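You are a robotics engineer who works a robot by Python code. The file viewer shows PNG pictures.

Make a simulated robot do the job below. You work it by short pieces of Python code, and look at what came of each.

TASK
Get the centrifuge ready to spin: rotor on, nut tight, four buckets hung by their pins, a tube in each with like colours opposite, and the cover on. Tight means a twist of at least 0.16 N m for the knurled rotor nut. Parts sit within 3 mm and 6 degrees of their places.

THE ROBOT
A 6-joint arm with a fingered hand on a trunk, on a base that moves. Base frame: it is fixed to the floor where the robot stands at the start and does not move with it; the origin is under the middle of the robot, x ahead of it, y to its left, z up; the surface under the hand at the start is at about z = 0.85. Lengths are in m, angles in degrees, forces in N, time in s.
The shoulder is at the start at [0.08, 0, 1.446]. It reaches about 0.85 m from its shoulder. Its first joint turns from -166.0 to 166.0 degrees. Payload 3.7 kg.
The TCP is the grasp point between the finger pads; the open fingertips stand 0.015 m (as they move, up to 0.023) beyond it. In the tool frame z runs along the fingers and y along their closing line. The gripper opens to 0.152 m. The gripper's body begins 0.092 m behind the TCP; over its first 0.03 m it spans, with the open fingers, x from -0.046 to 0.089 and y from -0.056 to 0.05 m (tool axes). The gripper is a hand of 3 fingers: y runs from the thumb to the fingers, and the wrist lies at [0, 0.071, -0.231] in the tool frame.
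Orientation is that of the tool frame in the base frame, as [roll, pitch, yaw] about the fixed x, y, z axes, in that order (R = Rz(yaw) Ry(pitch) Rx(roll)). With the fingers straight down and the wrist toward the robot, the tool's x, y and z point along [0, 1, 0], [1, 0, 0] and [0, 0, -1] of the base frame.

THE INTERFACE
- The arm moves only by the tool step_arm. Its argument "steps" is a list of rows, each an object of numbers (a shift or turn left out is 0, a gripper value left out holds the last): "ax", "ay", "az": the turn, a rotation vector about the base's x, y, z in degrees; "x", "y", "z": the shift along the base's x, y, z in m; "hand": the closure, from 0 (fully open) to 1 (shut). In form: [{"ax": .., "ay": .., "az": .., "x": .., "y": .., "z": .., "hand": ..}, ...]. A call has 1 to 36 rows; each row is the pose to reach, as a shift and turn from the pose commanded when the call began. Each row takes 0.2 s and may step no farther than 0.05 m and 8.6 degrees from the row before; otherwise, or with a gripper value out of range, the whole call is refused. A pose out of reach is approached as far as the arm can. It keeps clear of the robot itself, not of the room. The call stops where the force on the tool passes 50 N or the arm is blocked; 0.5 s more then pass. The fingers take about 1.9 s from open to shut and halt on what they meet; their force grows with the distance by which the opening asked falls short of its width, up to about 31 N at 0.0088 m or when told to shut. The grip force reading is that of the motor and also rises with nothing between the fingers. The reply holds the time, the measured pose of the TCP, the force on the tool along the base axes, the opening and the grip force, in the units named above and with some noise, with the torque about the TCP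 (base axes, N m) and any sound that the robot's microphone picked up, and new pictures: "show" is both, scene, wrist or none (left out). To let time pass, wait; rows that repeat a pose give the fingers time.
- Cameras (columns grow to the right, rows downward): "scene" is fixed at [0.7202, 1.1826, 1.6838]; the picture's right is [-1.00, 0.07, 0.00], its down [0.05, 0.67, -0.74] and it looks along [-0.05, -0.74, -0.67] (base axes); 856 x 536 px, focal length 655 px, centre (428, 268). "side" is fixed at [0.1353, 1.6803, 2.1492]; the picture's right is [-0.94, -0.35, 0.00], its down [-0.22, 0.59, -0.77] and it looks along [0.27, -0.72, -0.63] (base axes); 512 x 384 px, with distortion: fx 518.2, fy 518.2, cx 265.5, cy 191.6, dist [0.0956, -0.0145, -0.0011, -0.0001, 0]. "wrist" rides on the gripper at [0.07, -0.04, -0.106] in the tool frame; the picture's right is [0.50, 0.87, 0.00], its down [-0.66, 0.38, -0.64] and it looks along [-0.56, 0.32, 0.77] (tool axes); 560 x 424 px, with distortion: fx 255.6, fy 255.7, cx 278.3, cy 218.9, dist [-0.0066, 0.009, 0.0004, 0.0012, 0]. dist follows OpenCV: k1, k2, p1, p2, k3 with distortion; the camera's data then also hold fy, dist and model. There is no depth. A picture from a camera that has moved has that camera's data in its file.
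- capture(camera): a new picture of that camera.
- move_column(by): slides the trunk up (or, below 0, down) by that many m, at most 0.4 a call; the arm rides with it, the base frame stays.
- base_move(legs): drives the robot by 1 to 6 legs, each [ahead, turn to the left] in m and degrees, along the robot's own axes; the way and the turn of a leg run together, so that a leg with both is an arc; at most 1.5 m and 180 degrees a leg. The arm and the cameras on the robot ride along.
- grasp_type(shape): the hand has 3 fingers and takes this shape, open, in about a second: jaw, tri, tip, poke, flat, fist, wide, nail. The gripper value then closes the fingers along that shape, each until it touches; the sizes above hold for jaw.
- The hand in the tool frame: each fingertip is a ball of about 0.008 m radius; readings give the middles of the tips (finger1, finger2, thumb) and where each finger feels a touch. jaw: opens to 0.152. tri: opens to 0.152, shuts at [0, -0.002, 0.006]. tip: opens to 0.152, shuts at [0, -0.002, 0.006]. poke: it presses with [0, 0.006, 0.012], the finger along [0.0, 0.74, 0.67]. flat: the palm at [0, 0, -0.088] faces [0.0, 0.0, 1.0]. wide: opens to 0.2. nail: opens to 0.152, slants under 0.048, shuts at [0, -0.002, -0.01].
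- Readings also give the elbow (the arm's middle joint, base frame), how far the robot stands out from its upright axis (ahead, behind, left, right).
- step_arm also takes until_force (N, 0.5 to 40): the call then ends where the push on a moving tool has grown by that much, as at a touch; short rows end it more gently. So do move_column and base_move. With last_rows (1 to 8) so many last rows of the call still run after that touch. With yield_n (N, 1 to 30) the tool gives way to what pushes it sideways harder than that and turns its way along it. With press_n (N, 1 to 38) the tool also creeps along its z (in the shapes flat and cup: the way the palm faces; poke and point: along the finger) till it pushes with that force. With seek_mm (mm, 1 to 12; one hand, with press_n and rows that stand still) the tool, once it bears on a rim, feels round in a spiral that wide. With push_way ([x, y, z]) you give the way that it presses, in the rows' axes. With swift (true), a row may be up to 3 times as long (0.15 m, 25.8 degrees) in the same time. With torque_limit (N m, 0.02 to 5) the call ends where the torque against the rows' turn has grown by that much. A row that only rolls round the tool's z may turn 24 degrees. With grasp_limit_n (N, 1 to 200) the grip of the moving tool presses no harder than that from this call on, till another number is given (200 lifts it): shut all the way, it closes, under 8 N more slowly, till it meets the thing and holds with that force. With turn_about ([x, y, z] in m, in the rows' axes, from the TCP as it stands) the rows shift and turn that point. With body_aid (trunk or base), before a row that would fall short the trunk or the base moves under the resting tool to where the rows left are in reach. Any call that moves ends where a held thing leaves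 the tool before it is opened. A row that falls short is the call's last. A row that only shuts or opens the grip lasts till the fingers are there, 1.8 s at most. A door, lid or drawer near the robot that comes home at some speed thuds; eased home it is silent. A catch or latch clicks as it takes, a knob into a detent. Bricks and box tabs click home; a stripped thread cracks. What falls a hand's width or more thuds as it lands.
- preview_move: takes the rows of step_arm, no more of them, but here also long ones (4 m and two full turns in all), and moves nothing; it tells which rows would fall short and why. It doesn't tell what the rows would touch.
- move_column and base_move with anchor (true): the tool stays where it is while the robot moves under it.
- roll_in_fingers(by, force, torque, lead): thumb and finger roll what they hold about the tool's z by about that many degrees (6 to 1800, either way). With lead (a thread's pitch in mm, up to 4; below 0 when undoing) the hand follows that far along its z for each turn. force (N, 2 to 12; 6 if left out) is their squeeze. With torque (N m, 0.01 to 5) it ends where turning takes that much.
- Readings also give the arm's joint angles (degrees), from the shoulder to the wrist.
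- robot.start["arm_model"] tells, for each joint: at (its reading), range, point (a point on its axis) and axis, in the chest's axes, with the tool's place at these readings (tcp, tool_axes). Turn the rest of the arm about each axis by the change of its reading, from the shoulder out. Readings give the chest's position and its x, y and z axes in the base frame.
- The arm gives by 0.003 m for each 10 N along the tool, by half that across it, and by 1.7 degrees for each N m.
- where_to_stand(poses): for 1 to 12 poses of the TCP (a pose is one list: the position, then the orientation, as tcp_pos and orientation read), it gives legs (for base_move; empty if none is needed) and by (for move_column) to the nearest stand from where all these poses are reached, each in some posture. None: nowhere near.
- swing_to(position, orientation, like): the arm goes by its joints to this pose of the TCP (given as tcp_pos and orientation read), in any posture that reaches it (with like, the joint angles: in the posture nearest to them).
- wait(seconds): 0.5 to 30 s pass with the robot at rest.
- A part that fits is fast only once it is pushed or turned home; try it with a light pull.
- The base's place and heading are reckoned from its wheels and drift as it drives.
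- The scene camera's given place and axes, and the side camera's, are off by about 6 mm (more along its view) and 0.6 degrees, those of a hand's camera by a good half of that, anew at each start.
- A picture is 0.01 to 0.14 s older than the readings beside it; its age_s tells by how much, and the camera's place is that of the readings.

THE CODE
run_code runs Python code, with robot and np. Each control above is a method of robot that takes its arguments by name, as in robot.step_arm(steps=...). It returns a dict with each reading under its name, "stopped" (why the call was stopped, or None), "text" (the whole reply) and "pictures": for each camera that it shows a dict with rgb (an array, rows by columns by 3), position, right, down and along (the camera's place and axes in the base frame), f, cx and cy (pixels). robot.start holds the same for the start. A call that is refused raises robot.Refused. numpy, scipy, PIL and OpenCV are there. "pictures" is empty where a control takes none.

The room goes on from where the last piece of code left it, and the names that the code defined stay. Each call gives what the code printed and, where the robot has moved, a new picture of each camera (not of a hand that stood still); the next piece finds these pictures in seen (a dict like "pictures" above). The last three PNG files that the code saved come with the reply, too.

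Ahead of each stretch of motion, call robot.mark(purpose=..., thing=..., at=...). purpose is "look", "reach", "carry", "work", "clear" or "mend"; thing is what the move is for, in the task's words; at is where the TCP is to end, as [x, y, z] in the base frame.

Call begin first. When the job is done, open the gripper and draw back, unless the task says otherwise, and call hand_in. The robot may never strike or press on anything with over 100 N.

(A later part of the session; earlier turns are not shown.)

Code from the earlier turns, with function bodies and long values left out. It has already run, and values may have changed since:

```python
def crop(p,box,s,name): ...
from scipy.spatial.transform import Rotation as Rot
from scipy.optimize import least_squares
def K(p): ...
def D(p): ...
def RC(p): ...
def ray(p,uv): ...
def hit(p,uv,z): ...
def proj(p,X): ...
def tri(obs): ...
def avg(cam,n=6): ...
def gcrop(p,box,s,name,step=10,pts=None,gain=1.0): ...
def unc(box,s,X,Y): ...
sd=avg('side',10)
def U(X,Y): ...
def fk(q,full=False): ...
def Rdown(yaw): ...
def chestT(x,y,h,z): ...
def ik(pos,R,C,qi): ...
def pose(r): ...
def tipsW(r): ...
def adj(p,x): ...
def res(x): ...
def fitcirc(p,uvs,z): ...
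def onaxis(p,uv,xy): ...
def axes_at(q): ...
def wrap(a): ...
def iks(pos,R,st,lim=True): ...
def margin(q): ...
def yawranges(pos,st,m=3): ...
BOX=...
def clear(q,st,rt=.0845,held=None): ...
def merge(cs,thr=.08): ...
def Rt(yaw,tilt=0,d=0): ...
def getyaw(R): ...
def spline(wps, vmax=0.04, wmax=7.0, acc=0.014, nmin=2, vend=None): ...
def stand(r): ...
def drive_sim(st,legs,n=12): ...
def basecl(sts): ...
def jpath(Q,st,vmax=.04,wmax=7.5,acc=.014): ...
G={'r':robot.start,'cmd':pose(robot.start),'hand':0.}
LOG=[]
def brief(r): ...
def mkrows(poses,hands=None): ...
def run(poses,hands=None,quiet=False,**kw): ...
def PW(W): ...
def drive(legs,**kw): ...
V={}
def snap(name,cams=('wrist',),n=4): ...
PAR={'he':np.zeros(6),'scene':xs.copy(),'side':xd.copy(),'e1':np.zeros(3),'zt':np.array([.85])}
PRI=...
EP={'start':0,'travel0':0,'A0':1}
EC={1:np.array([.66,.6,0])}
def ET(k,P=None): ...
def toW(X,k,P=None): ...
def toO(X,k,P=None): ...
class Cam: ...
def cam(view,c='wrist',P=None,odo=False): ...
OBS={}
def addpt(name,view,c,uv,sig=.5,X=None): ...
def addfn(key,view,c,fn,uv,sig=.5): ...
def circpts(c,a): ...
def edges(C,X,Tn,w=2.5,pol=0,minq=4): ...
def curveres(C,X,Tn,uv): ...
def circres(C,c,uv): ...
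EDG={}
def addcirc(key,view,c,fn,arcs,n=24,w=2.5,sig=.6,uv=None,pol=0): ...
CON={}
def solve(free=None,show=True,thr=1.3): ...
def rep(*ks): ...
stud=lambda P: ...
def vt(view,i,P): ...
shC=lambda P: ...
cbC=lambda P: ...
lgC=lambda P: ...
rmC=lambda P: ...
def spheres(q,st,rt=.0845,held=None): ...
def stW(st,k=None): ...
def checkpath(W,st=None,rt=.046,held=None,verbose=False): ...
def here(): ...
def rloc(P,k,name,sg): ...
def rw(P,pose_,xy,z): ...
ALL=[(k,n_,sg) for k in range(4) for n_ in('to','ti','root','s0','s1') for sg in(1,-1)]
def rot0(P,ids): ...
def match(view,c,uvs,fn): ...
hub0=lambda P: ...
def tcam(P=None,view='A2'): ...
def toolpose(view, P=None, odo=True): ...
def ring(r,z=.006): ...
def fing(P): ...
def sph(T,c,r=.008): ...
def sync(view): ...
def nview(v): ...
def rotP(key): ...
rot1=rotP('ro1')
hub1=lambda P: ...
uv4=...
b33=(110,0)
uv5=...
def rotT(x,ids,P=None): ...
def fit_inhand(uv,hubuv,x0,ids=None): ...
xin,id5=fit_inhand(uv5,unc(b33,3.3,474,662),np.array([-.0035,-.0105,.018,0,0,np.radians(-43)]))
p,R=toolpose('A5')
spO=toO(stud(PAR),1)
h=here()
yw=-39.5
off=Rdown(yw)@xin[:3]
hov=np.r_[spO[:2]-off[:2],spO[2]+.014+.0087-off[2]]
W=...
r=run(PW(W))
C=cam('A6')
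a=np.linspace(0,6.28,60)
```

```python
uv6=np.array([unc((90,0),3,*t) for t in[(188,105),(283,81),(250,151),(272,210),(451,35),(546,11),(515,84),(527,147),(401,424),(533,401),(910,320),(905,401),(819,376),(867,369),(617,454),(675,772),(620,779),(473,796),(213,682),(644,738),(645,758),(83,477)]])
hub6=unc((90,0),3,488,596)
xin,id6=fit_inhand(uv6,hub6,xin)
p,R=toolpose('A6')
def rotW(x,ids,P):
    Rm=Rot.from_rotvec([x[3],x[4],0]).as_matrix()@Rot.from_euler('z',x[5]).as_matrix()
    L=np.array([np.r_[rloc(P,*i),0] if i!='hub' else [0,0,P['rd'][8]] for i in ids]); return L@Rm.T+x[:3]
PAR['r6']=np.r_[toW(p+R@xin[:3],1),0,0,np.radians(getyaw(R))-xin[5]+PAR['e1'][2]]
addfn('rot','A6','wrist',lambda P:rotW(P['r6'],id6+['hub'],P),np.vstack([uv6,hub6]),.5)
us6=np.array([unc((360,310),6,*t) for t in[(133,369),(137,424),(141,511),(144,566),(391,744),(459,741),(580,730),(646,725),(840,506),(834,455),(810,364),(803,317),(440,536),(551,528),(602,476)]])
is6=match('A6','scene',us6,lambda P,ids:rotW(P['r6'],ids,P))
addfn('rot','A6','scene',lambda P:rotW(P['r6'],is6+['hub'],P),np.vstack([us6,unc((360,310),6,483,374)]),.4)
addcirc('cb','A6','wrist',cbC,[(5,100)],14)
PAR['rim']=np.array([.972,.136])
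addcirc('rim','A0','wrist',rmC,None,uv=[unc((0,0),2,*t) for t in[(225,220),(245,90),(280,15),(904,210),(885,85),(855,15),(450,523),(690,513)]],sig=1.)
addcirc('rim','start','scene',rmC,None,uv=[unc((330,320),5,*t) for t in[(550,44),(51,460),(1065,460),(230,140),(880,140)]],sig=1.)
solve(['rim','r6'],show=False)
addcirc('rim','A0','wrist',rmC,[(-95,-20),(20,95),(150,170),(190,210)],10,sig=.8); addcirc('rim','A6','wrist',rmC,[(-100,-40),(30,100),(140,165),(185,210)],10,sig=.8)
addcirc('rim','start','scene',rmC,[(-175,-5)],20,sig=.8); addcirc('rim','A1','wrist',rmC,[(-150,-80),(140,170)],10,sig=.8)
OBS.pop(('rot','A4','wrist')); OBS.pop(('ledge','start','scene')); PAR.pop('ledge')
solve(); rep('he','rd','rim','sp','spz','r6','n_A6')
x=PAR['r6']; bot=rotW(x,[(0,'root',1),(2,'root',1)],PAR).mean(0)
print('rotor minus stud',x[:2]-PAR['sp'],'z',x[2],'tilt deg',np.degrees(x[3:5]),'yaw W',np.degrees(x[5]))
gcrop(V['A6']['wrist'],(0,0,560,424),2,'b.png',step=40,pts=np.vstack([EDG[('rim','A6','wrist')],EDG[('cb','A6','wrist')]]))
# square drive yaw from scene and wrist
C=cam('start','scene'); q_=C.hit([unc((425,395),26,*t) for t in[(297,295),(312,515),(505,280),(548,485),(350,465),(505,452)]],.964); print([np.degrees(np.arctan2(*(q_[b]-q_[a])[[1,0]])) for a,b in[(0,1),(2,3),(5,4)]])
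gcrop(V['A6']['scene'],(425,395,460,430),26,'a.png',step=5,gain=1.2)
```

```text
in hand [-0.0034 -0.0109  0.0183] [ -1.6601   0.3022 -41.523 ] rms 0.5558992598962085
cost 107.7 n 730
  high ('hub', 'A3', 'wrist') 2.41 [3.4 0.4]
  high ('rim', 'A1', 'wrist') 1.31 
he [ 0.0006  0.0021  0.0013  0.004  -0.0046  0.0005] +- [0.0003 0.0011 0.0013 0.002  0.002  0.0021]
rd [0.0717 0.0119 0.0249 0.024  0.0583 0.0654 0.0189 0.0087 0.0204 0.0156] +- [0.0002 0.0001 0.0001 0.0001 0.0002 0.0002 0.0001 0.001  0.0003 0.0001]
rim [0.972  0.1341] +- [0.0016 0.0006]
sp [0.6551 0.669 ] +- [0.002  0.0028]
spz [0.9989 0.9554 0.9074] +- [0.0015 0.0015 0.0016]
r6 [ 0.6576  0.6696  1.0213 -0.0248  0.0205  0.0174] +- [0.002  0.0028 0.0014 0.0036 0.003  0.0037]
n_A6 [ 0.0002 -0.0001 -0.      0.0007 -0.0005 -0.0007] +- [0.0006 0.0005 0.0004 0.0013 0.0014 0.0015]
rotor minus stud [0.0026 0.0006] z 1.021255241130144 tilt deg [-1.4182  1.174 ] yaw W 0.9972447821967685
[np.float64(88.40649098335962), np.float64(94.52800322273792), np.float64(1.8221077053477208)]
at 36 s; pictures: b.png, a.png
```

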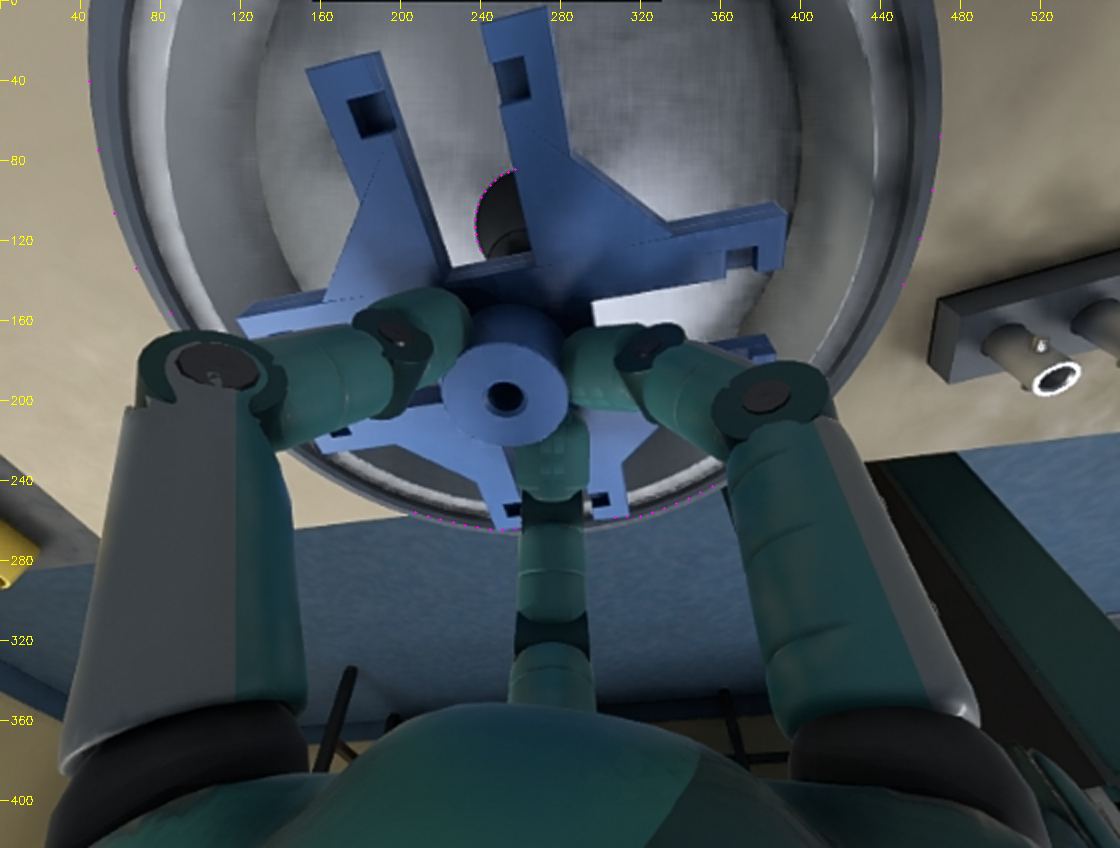

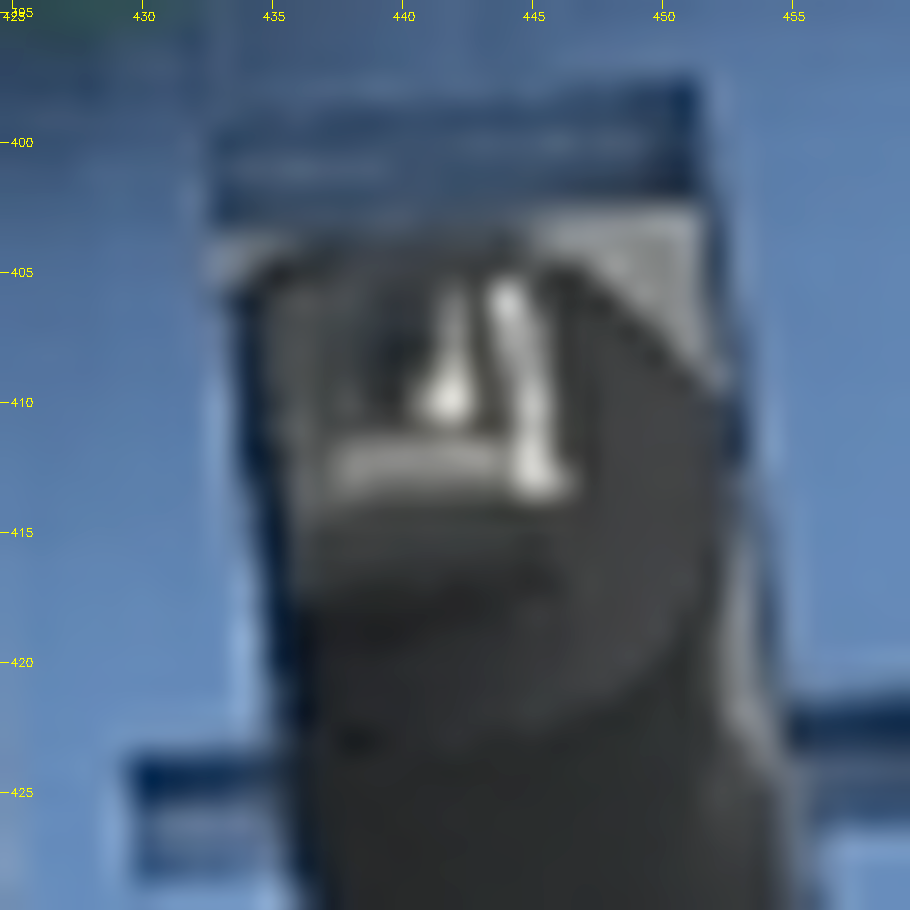

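```python
sync('A6'); p,R=G['cmd']; x=PAR['r6']; Re,_=ET(1)
c0=toO(x[:3],1); spO=toO(stud(PAR),1)
dR=Rot.from_rotvec([0,0,np.radians(-.3)]).as_matrix()@Rot.from_rotvec(-Re.T@[x[3],x[4],0]).as_matrix()
zseat=PAR['spz'][1]+PAR['rd'][7]
def rp(z,f=1):
    d=Rot.from_rotvec(Rot.from_matrix(dR).as_rotvec()*f).as_matrix(); c=np.r_[c0[:2]+(spO[:2]-c0[:2])*f,z]; return (c+d@(p-c0),d@R)
poses=[rp(c0[2]-.002,.4),rp(c0[2]-.005,.8)]+[rp(z) for z in np.arange(c0[2]-.009,zseat-.004,-.004)]
print(poses[-1][0],'expected seat TCP z',rp(zseat)[0][2])
r=run(poses,until_force=3); print(r['text'])
snap('A7',('wrist','scene')); EP['A7']=1
gcrop(V['A7']['scene'],(360,310,520,470),6,'a.png',gain=1.3)
```

```text
[0.6423 0.6733 0.9783] expected seat TCP z 0.982163536182949
t 39.4 stop stopped in row 16: the force on the tool changed by as much as was asked; the commanded pose now lies on the row's line, as far along as the tool got | p [0.6421, 0.6734, 0.9841] o [-178.1, 0.2, -39.9] F [0.5, 0.3, -1.2] T [0.01, 0.01, -0.01] w 0.0328 gf 20.2 q [7.3, -9.2, 0.0, 131.1, 15.7, -82.8, 160.3] cz 1.4464
    {'touch': [[0.0065, 0.0011, 0.0045], [-0.0087, 0.0032, 0.0033], [-0.0007, -0.0266, 0.0054]], "joints allow a turn about the tool's z of": [10.0, -60.0], 'stopped in row 16': "the force on the tool changed by as much as was asked; the commanded pose now lies on the row's line, as far along as the tool got"}
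time_s: 39.4
tcp_pos: [0.6421, 0.6734, 0.9841]
orientation: [-178.1, 0.2, -39.9]
contact_force: [0.5, 0.3, -1.2]
torque: [0.01, 0.01, -0.01]
gripper_width: 0.0328
grip_force: 20.2
shape: jaw
fingertips: [[0.0088, 0.0042, 0.0045], [-0.0117, 0.007, 0.0041], [0.0002, -0.0317, 0.0048]]
touch: [[0.0065, 0.0011, 0.0045], [-0.0087, 0.0032, 0.0033], [-0.0007, -0.0266, 0.0054]]
joint angles: [7.3, -9.2, 0.0, 131.1, 15.7, -82.8, 160.3]
elbow: [0.3791, 0.505, 1.1045]
joints allow a turn about the tool's z of: [10.0, -60.0]
trunk travel left (down, up): [-0.807, 0.033]
robot x, y, heading: [0.3316, 0.4699, 33.8]
stands out: [0.452, 0.268, 0.304, 0.304]
chest position: [0.3292, 0.4679, 1.4464]
chest axes: [[0.8286, 0.5599, -0.0002], [-0.5599, 0.8286, 0.0001], [0.0002, 0.0001, 1.0]]
stopped in row 16: the force on the tool changed by as much as was asked; the commanded pose now lies on the row's line, as far along as the tool got
at 39 s; pictures: scene, wrist, side, a.png
```

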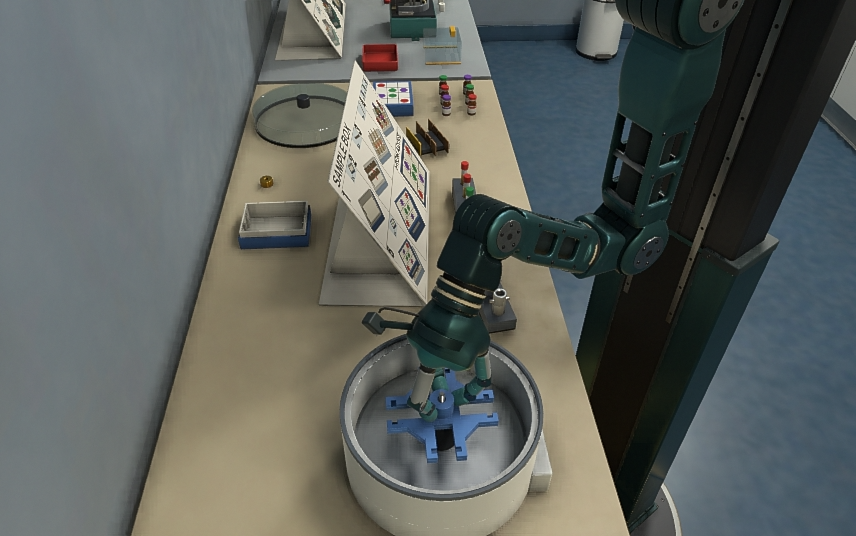

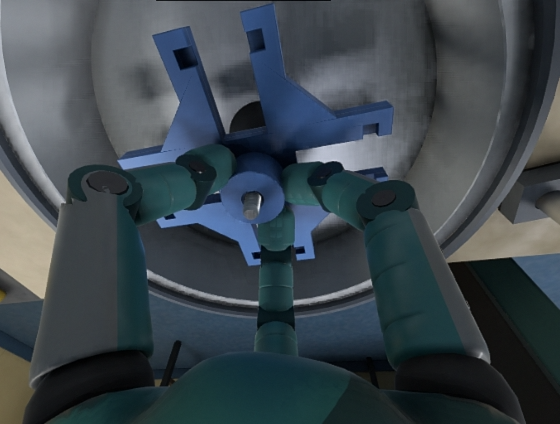

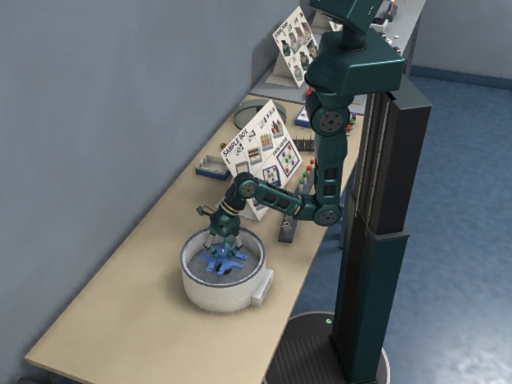

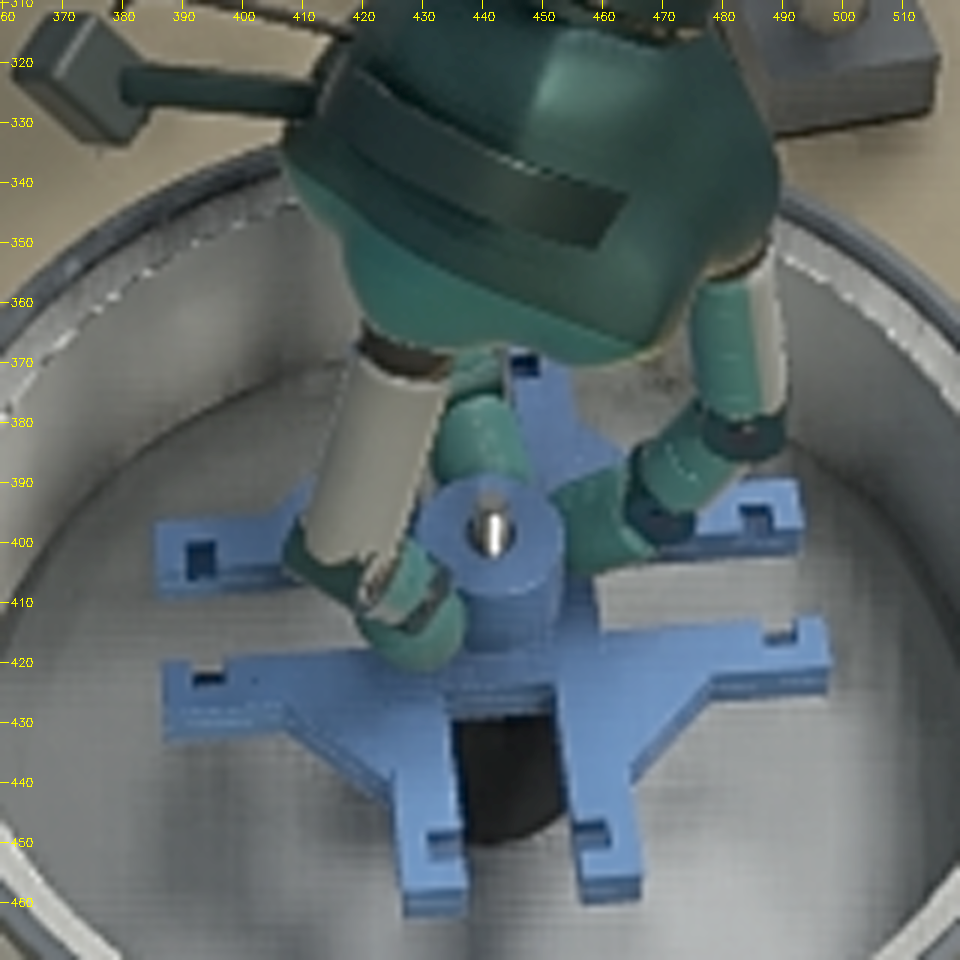

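```python
_brief=brief
def brief(r):
    print('t',r['time_s'],'stop:',(r['stopped'] or '-')[:70],'| p',r['tcp_pos'],'o',r['orientation'],'F',r['contact_force'],'Fm',r.get('mean force'),'T',r['torque'],'w',r['gripper_width'],'gf',r['grip_force'],'q',r['joint angles'],'cz',r['chest position'][2])
    known={'stopped','text','time_s','tcp_pos','orientation','contact_force','torque','gripper_width','grip_force','shape','fingertips','joint angles','elbow','trunk travel left (down, up)','robot x, y, heading','stands out','chest position','chest axes','pictures','arm_model','mean force',"joints allow a turn about the tool's z of"}
    for l in r['text'].split('\n'):
        if l.split(':')[0] not in known and not l.startswith('stopped in row'): print('    ',l)
robot.mark(purpose='work',thing='rotor',at=[.6421,.6734,.982])
r=run([G['cmd']]*4,press_n=7,push_way=[0,0,-1])
snap('A8',('wrist','scene')); EP['A8']=1; nview('A8')
gcrop(V['A8']['wrist'],(90,0,470,300),3,'b.png',step=20,gain=1.2,pts=tcam().proj(rotT(xin,ALL+['hub'])))
gcrop(V['A8']['scene'],(360,310,520,470),6,'a.png',gain=1.3)
```

```text
t 40.7 stop: - | p [0.6424, 0.674, 0.983] o [-178.0, 0.2, -40.0] F [-0.9, -0.1, 3.6] Fm [-0.23, -0.53, 2.99] T [-0.01, 0.01, 0.04] w 0.0334 gf 20.4 q [7.3, -9.4, 0.0, 130.9, 15.7, -82.3, 160.2] cz 1.4464
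     touch: [[0.007, 0.001, 0.0044], [-0.0087, 0.0029, 0.0035], [-0.0007, -0.027, 0.0048]]
at 41 s; pictures: scene, wrist, side, b.png, a.png
```

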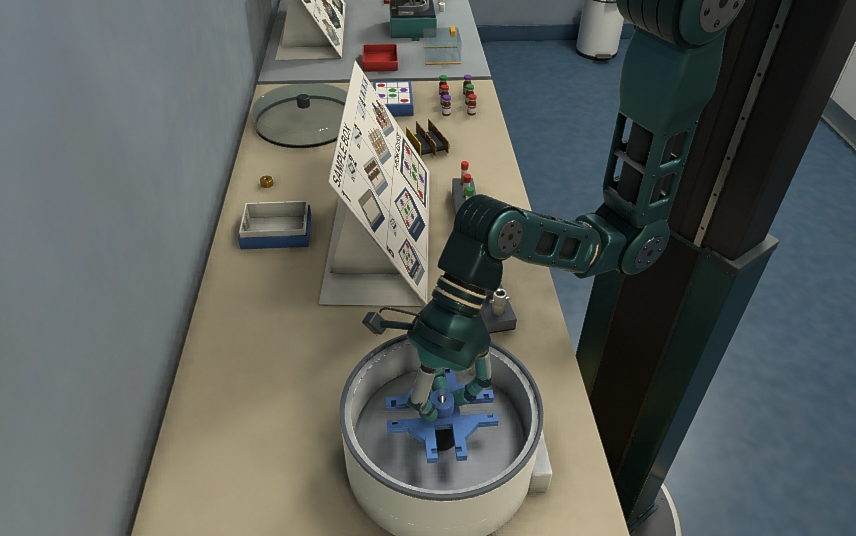

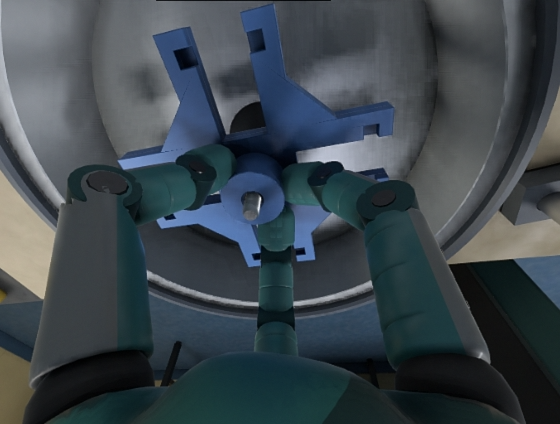

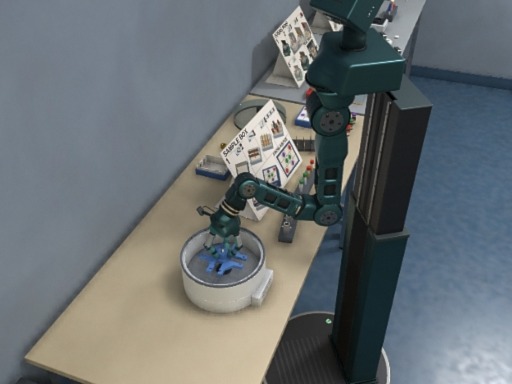

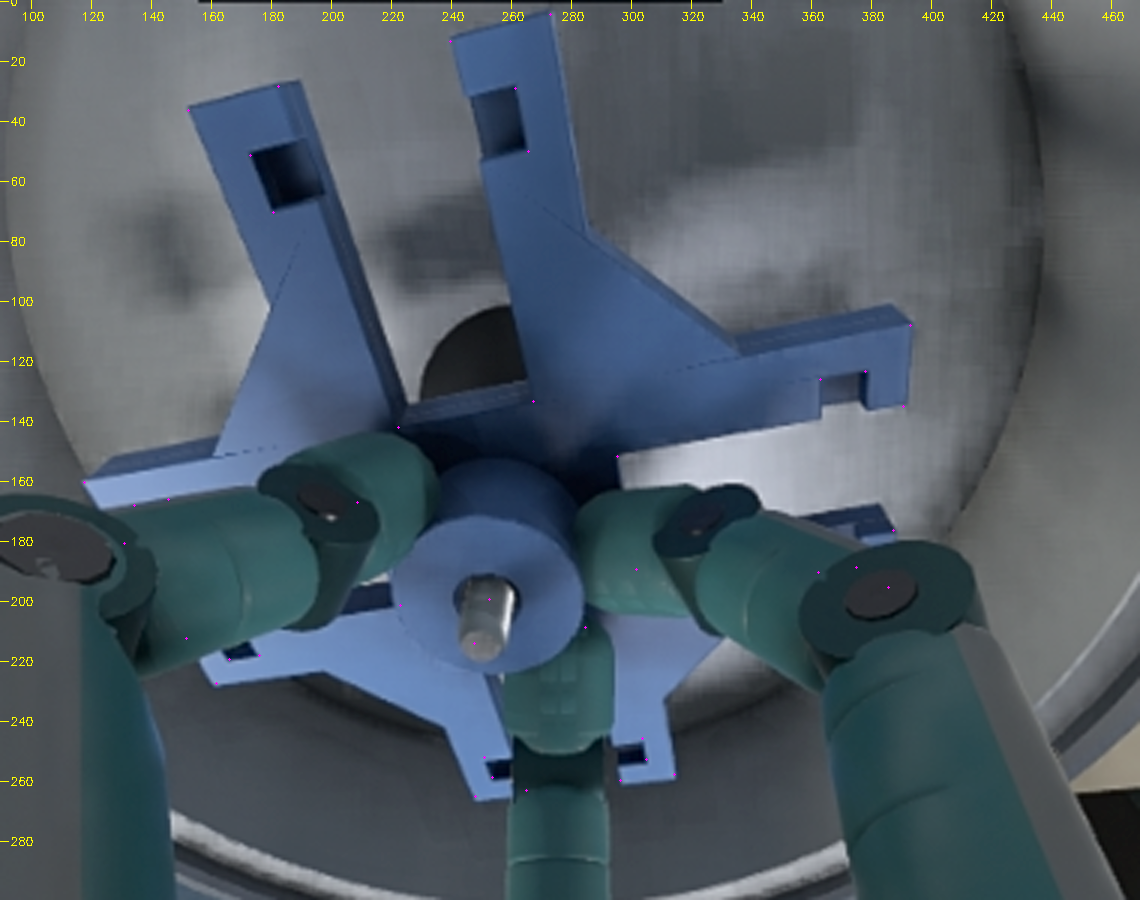

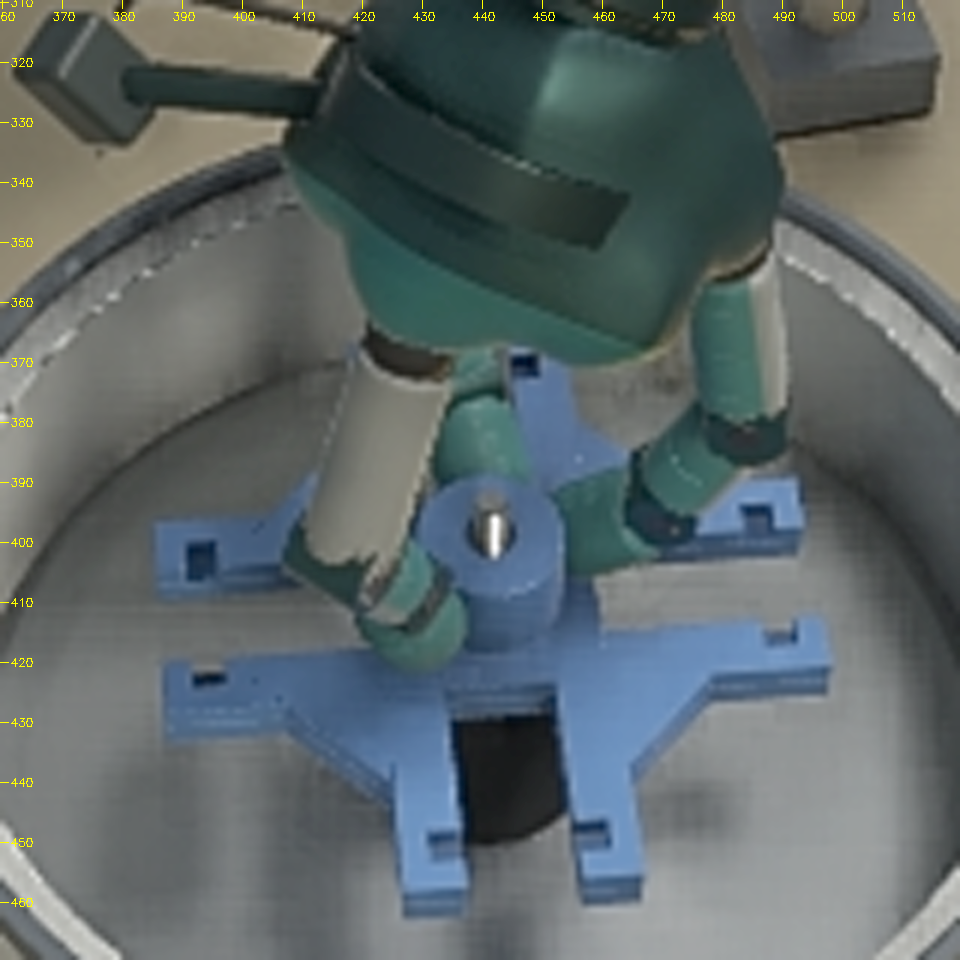

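```python
uv8=np.array([unc((90,0),3,*t) for t in[(188,108),(281,85),(250,153),(272,212),(451,38),(547,14),(516,86),(528,150),(400,426),(533,403),(911,323),(906,404),(821,379),(867,371),(617,457),(677,777),(621,783),(475,800),(214,686),(645,742),(646,762),(83,481)]])
us8=np.array([unc((360,310),6,*t) for t in[(153,523),(156,575),(163,663),(165,716),(401,891),(466,887),(580,877),(641,873),(830,664),(824,616),(803,526),(796,477),(447,692),(555,683),(602,635)]])
PAR['r8']=np.r_[PAR['sp'],.965,0,0,PAR['r6'][5]]
addfn('rot','A8','wrist',lambda P:rotW(P['r8'],id6,P),uv8,.5); addfn('rot','A8','scene',lambda P:rotW(P['r8'],is6,P),us8,.4)
addfn('stud','A8','wrist',stud,unc((90,0),3,483,642),.5)
CON['r8']=lambda P:(P['r8'][:2]-P['sp'])/.0003
# plate thickness from lower corners
PAR['th']=np.array([.009])
lo=[(1,'to',1),(1,'ti',1),(1,'ti',-1),(1,'to',-1),(2,'to',-1),(0,'to',1)]
addfn('low','A8','scene',lambda P:rotW(P['r8'],lo,P)-[0,0,P['th'][0]],np.array([unc((360,310),6,*t) for t in[(641,898),(581,902),(466,913),(403,917),(829,692),(166,742)]]),.5)
addfn('low','A8','wrist',lambda P:rotW(P['r8'],[(0,'ti',1),(3,'to',1)],P)-[0,0,P['th'][0]],np.array([unc((90,0),3,*t) for t in[(300,80),(891,304)]]),.5)
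CON['th']=lambda P:(P['th'][0]-P['rd'][7])/.0001
solve(); rep('he','rd','th','spz','r8','zt'); print('gap to shoulder',PAR['r8'][2]-PAR['th'][0]-PAR['spz'][1],'stud above hub',PAR['spz'][0]-PAR['r8'][2]-PAR['rd'][8],np.degrees(PAR['r8'][3:]))
```

```text
cost 129.6 n 831
  high ('stud', 'A1', 'wrist') 1.56 [-0.2 -2.2]
  high ('hub', 'A3', 'wrist') 2.41 [3.4 0.4]
  high ('rim', 'A1', 'wrist') 1.31 
he [ 0.0006  0.0023  0.0008  0.0039 -0.0045  0.0003] +- [0.0003 0.0011 0.0012 0.0019 0.0019 0.002 ]
rd [0.0717 0.0118 0.0249 0.024  0.0583 0.0654 0.0189 0.0098 0.0204 0.0156] +- [0.0002 0.0001 0.0001 0.0001 0.0002 0.0002 0.0001 0.0004 0.0003 0.0001]
th [0.0098] +- [0.0004]
spz [0.9987 0.9556 0.9076] +- [0.0014 0.0014 0.0014]
r8 [0.6553 0.6697 0.9663 0.0034 0.0047 0.0145] +- [0.002  0.0027 0.0014 0.0036 0.003  0.0036]
zt [0.8514] +- [0.0013]
gap to shoulder 0.0009013627383772649 stud above hub 0.012042073066807067 [0.1929 0.271  0.8305]
at 41 s; pictures: none, as the robot has not moved
```

```python
def spheres(q,st,rt=.0845,held=None):
    T,pts=fk(q,True); C=chestT(*st); T=C@T; pts=pts@C[:3,:3].T+C[:3,3]
    S=[]
    def cap(a,b,r,n,nm):
        for t in np.linspace(0,1,n): S.append((a*(1-t)+b*t,r,nm))
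    W=lambda v:T[:3,:3]@np.array(v)+T[:3,3]
    cap(pts[1],pts[2],.052,9,'upper');cap(pts[2],pts[3],.048,3,'elbow');cap(pts[3],pts[4],.042,8,'fore');cap(pts[4],W([0,0,-.14]),.043,5,'wrist')
    S.append((W([0,0,-.125]),.055,'palm'));S.append((W([.0775,-.0448,-.115]),.019,'cam'))
    for a in(30,150,270):
        u=np.array([np.cos(np.radians(a)),np.sin(np.radians(a)),0]); rm=.05+.22*rt
        cap(W(u*.04+[0,0,-.1]),W(u*rm+[0,0,-.045]),.013,4,'fing');cap(W(u*rm+[0,0,-.045]),W(u*(rt+.002)+[0,0,.003]),.011,5,'tip')
    if held:
        for a in range(0,360,15):
            for z in held[1:]: S.append((W([held[0]*np.cos(np.radians(a)),held[0]*np.sin(np.radians(a)),z]),.002,'held'))
    return S
rep('nut','signTopFar','signTopNear','signBotFar')
print('leg',cam('start','side').hit([(342,247),(339,247),(345,247)],0))
BOX['cover']=((.78,-.43,.85),(1.03,-.18,.893)); BOX['knob']=((.89,-.32,.85),(.92,-.29,.917)); BOX['divid']=((.54,-.24,.85),(.68,-.13,.89))
for st in[(.43,-.075,0),(.42,-.075,-15),(.39,-.07,-30)]:
  for z in(1.479,1.446,1.41,1.38):
    for tz in(.866,.90,.93):
        s_=iks((.971,-.033,tz),Rdown(26),(*st,z))
        if s_: c=clear(s_[0],(*st,z),.035); print(st,z,tz,s_[0].round(0),c['sign'],c['wall'],c['box'],basecl([(*st,z)]))
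gcrop(sd,(325,150,375,260),8,'a.png',gain=1.5)
```

```text
nut [ 0.9707 -0.0266  0.8669] +- [0.0034 0.011  0.0078]
signTopFar [ 0.7621 -0.0539  1.1171] +- [0.0017 0.0083 0.0042]
signTopNear [0.7994 0.3545 1.1154] +- [0.0019 0.0062 0.0042]
signBotFar [ 0.6138 -0.0497  0.855 ] +- [0.0012 0.0012 0.0016]
leg [[ 0.4618 -0.4546  0.    ]
 [ 0.478  -0.4485  0.    ]
 [ 0.4457 -0.4606  0.    ]]
(0.43, -0.075, 0) 1.479 0.9 [  3.  43.   0.  27.  34. -91.  56.] (0.062, 'elbow') (0.015, 'wrist') (0.035, 'tip') (np.float64(0.042), np.float64(0.041))
(0.43, -0.075, 0) 1.479 0.93 [   3.   38.    0.   44.   35. -101.   63.] (0.051, 'elbow') (0.015, 'wrist') (0.046, 'tip') (np.float64(0.042), np.float64(0.041))
(0.43, -0.075, 0) 1.446 0.866 [  3.  44.   0.  26.  34. -91.  55.] (0.043, 'elbow') (0.015, 'wrist') (0.02, 'fing') (np.float64(0.042), np.float64(0.041))
(0.43, -0.075, 0) 1.446 0.9 [   3.   38.    0.   45.   35. -102.   63.] (0.022, 'elbow') (0.015, 'wrist') (0.035, 'tip') (np.float64(0.042), np.float64(0.041))
(0.43, -0.075, 0) 1.446 0.93 [   3.   36.    0.   55.   37. -109.   68.] (0.02, 'elbow') (0.015, 'wrist') (0.046, 'tip') (np.float64(0.042), np.float64(0.041))
(0.43, -0.075, 0) 1.41 0.866 [   3.   38.    0.   46.   35. -103.   63.] (-0.003, 'elbow') (0.015, 'wrist') (0.02, 'fing') (np.float64(0.042), np.float64(0.041))
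(0.43, -0.075, 0) 1.41 0.9 [   3.   36.    0.   56.   37. -110.   69.] (-0.005, 'elbow') (0.015, 'wrist') (0.035, 'tip') (np.float64(0.042), np.float64(0.041))
(0.43, -0.075, 0) 1.38 0.866 [   3.   36.    0.   55.   37. -109.   68.] (-0.015, 'upper') (0.015, 'wrist') (0.02, 'fing') (np.float64(0.042), np.float64(0.041))
(0.42, -0.075, -15) 1.479 0.93 [-15.  43.   0.  35.  36. -96.  62.] (0.065, 'elbow') (0.015, 'wrist') (0.046, 'tip') (np.float64(0.019), np.float64(0.042))
(0.42, -0.075, -15) 1.446 0.9 [-15.  42.   0.  36.  36. -97.  63.] (0.041, 'elbow') (0.015, 'wrist') (0.034, 'tip') (np.float64(0.019), np.float64(0.042))
(0.42, -0.075, -15) 1.446 0.93 [ -15.   40.    0.   48.   37. -105.   68.] (0.035, 'elbow') (0.015, 'wrist') (0.046, 'tip') (np.float64(0.019), np.float64(0.042))
(0.42, -0.075, -15) 1.41 0.866 [-15.  42.   0.  37.  36. -98.  63.] (0.013, 'elbow') (0.015, 'wrist') (0.02, 'fing') (np.float64(0.019), np.float64(0.042))
(0.42, -0.075, -15) 1.41 0.9 [ -15.   39.    0.   50.   37. -106.   69.] (0.008, 'elbow') (0.015, 'wrist') (0.034, 'tip') (np.float64(0.019), np.float64(0.042))
(0.42, -0.075, -15) 1.41 0.93 [ -15.   39.    0.   58.   38. -112.   74.] (0.009, 'elbow') (0.015, 'wrist') (0.046, 'tip') (np.float64(0.019), np.float64(0.042))
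(0.42, -0.075, -15) 1.38 0.866 [ -15.   39.    0.   49.   37. -105.   68.] (-0.003, 'elbow') (0.015, 'wrist') (0.02, 'fing') (np.float64(0.019), np.float64(0.042))
(0.42, -0.075, -15) 1.38 0.9 [ -15.   39.    0.   58.   38. -112.   74.] (-0.003, 'elbow') (0.015, 'wrist') (0.035, 'tip') (np.float64(0.019), np.float64(0.042))
(0.39, -0.07, -30) 1.41 0.93 [ -31.   50.    0.   34.   37. -101.   67.] (0.048, 'elbow') (0.015, 'wrist') (0.046, 'tip') (np.float64(0.014), np.float64(0.05))
(0.39, -0.07, -30) 1.38 0.9 [ -31.   50.    0.   34.   37. -101.   67.] (0.024, 'elbow') (0.015, 'wrist') (0.034, 'tip') (np.float64(0.014), np.float64(0.05))
(0.39, -0.07, -30) 1.38 0.93 [ -31.   49.    0.   44.   38. -108.   73.] (0.022, 'elbow') (0.015, 'wrist') (0.046, 'tip') (np.float64(0.014), np.float64(0.05))
at 41 s; pictures: a.png
```

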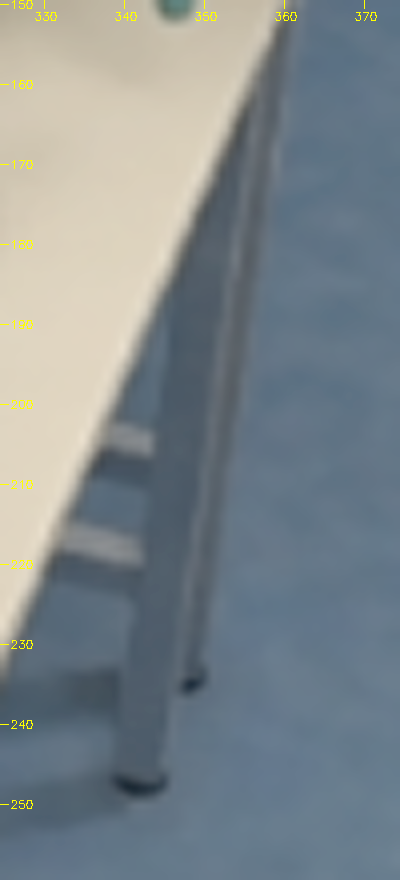

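```python
def basecl(sts):
    m=1;l=1
    for x,y,h,z in sts:
        C=chestT(x,y,h,0); P=np.array([[a,b,0] for a in(-.185,-.06) for b in(-.12,.12)])@C[:3,:3].T+C[:3,3]; m=min(m,.412-P[:,0].max())
        l=min(l,np.hypot(max(.444-x,0),y+.437)-.304)
    return round(float(m),3),round(float(l),3)
def baseW():
    b=G['r']['robot x, y, heading']; return stW((b[0],b[1],b[2],G['r']['chest position'][2]))
def plan_legs(tgt,mk,x0):
    s0=baseW()
    s=least_squares(lambda x:(np.array(drive_sim(s0,mk(x),30)[-1][:3])-tgt)*[1,1,.01],x0); legs=[[round(float(a),3),round(float(b),1)] for a,b in mk(s.x)]
    sts=drive_sim(s0,legs); print(legs,np.round(sts[-1],3),basecl(sts)); return legs,sts
legsB,stsB=plan_legs(np.array([.425,-.09,-3]),lambda x:[[x[0],x[1]],[.34,x[2]]],[-.7,50,-80])
print(np.round(stsB[::3],2))
h=here()
W=spline([h,(h[0]+.002,h[1]-.002,1.015,-41),(.675,.615,1.032,-46),(.726,.517,1.032,-54)],vmax=.035)
qs=checkpath(W); print(merge([clear(qs[-1],(*s_[:3],1.479),.084) for s_ in stsB],.1))
```

```text
[[-0.942, 116.7], [0.34, -152.6]] [ 0.425 -0.09  -2.953  1.446] (-0.162, -0.163)
[[  0.27   0.41  42.67   1.45]
 [  0.15   0.22  71.85   1.45]
 [  0.13  -0.02 101.02   1.45]
 [  0.23  -0.23 130.2    1.45]
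 [  0.33  -0.31 136.93   1.45]
 [  0.29  -0.24  98.78   1.45]
 [  0.31  -0.16  60.63   1.45]
 [  0.37  -0.1   22.48   1.45]]
9 rows; qmin [   6.   -7.    0.  129.   14. -101.  149.] qmax [ 41.   4.   0. 137.  27. -86. 163.] maxstep 7.0
{'bowl': (0.043, 'tip'), 'stud': (0.02, 'tip')}
{'sign': (-0.008, 'tip'), 'bowl': (0.076, 'tip'), 'stud': (0.086, 'tip'), 'column': (0.088, 'upper')}
at 41 s; pictures: none, as the robot has not moved
```

```python
legsB,stsB=plan_legs(np.array([.425,-.09,-3]),lambda x:[[-.17,48],[x[0],0],[0,x[1]],[x[2],0]],[-.42,-85,.22])
print(merge([clear(qs[-1],(*s_[:3],1.479),.046) for s_ in stsB],.1))
robot.mark(purpose='clear',thing='rotor',at=[.726,.517,1.032])
r=run([G['cmd']]+PW(W),[.5]*(len(W)+1))
snap('A9',('wrist','scene')); EP['A9']=1; nview('A9')
gcrop(V['A9']['scene'],(360,340,520,480),7,'a.png',gain=1.2,pts=cam('A9','scene').proj(rotW(PAR['r8'],ALL+['hub'],PAR)))
```

```text
[[-0.17, 48.0], [-0.404, 0.0], [0.0, -83.9], [0.243, 0.0]] [ 0.425 -0.09  -2.953  1.446] (0.041, 0.043)
{'sign': (0.082, 'tip'), 'bowl': (0.076, 'tip'), 'stud': (0.056, 'tip'), 'column': (0.088, 'upper')}
t 45.0 stop: - | p [0.726, 0.5148, 1.0297] o [179.6, 0.1, -53.9] F [0.5, 0.2, -0.1] Fm None T [0.0, -0.02, -0.01] w 0.0762 gf 0.1 q [42.2, 4.4, 0.0, 128.3, 27.0, -100.8, 148.6] cz 1.4464
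at 45 s; pictures: scene, wrist, side, a.png
```

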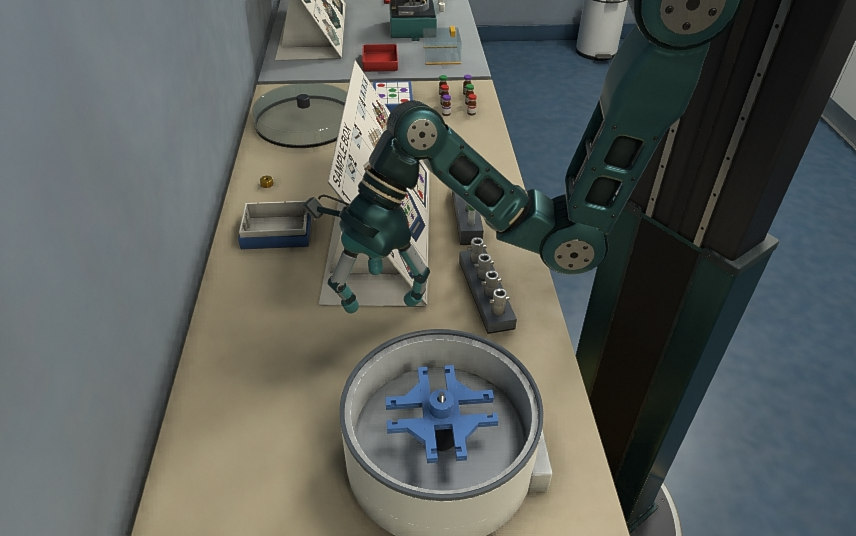

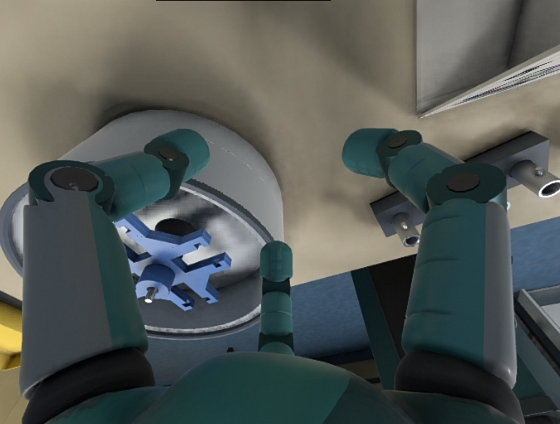

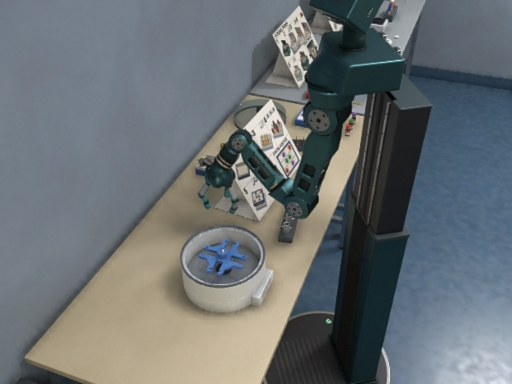

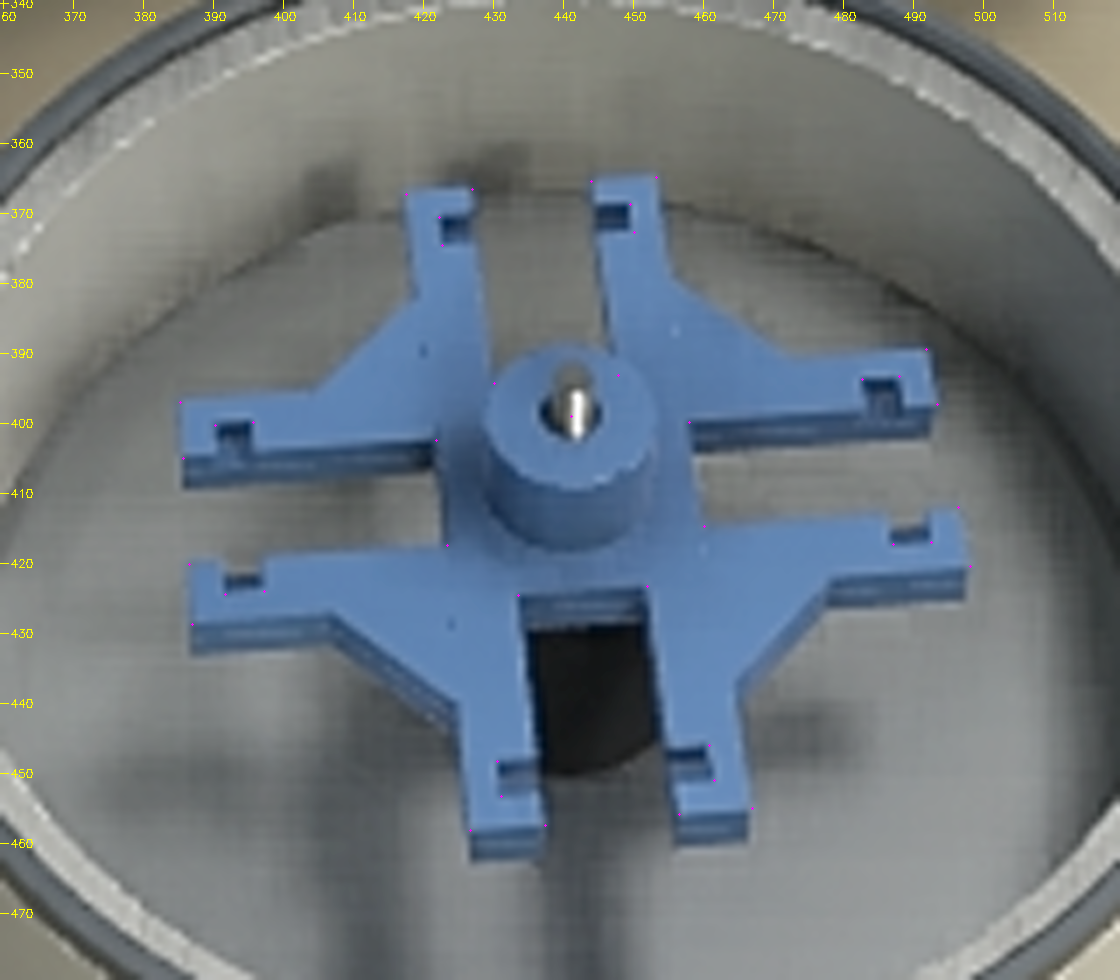

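```python
robot.mark(purpose='reach',thing='rotor nut',at=[.971,-.033,.866])
def column(by,**kw):
    r=robot.move_column(by=by,**kw); G['r']=r; G['cmd']=pose(r); LOG.append(r); brief(r); return r
column(.032)
r=drive(legsB[:3])
snap('B0',('wrist','scene','side')); print(baseW())
G['ep']=2; PAR['e2']=PAR['e1'].copy(); EC[2]=EC[1].copy(); PRI['e2']=(PAR['e1'].copy(),np.array([.03,.03,.04])); EP['B0']=2; nview('B0')
LM=['t1','t4','b1','b2','b3','b4','signBotFar','signTopFar','tr1','tr2','tr3','nut']
gcrop(V['B0']['wrist'],(0,0,560,424),2,'b.png',step=40,pts=cam('B0').proj([PAR[k] for k in LM]))
d=V['B0']; gcrop(d['scene'],(400,40,560,160),7,'a.png',pts=cam('B0','scene').proj([vt('B0',i,PAR) for i in range(3)]),gain=1.3)
```

```text
t 46.0 stop: - | p [0.7258, 0.5162, 1.0589] o [179.6, 0.0, -53.9] F [-0.1, 0.0, 0.7] Fm None T [-0.02, -0.02, 0.02] w 0.0762 gf 0.1 q [42.2, 4.2, 0.0, 128.3, 26.9, -100.6, 148.6] cz 1.4784
t 54.1 stop: - | p [0.5331, -0.2695, 1.0615] o [179.6, 0.0, -90.5] F [-0.1, 0.2, -0.9] Fm None T [0.01, 0.02, -0.01] w 0.0762 gf 0.0 q [42.2, 4.3, 0.0, 128.4, 27.0, -100.9, 148.6] cz 1.4785
base [0.1843, -0.0725, -2.4]
(np.float64(0.18080687734276782), np.float64(-0.08036577171806583), np.float64(-3.252607979196742), 1.4785)
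at 54 s; pictures: scene, wrist, side, b.png, a.png
```

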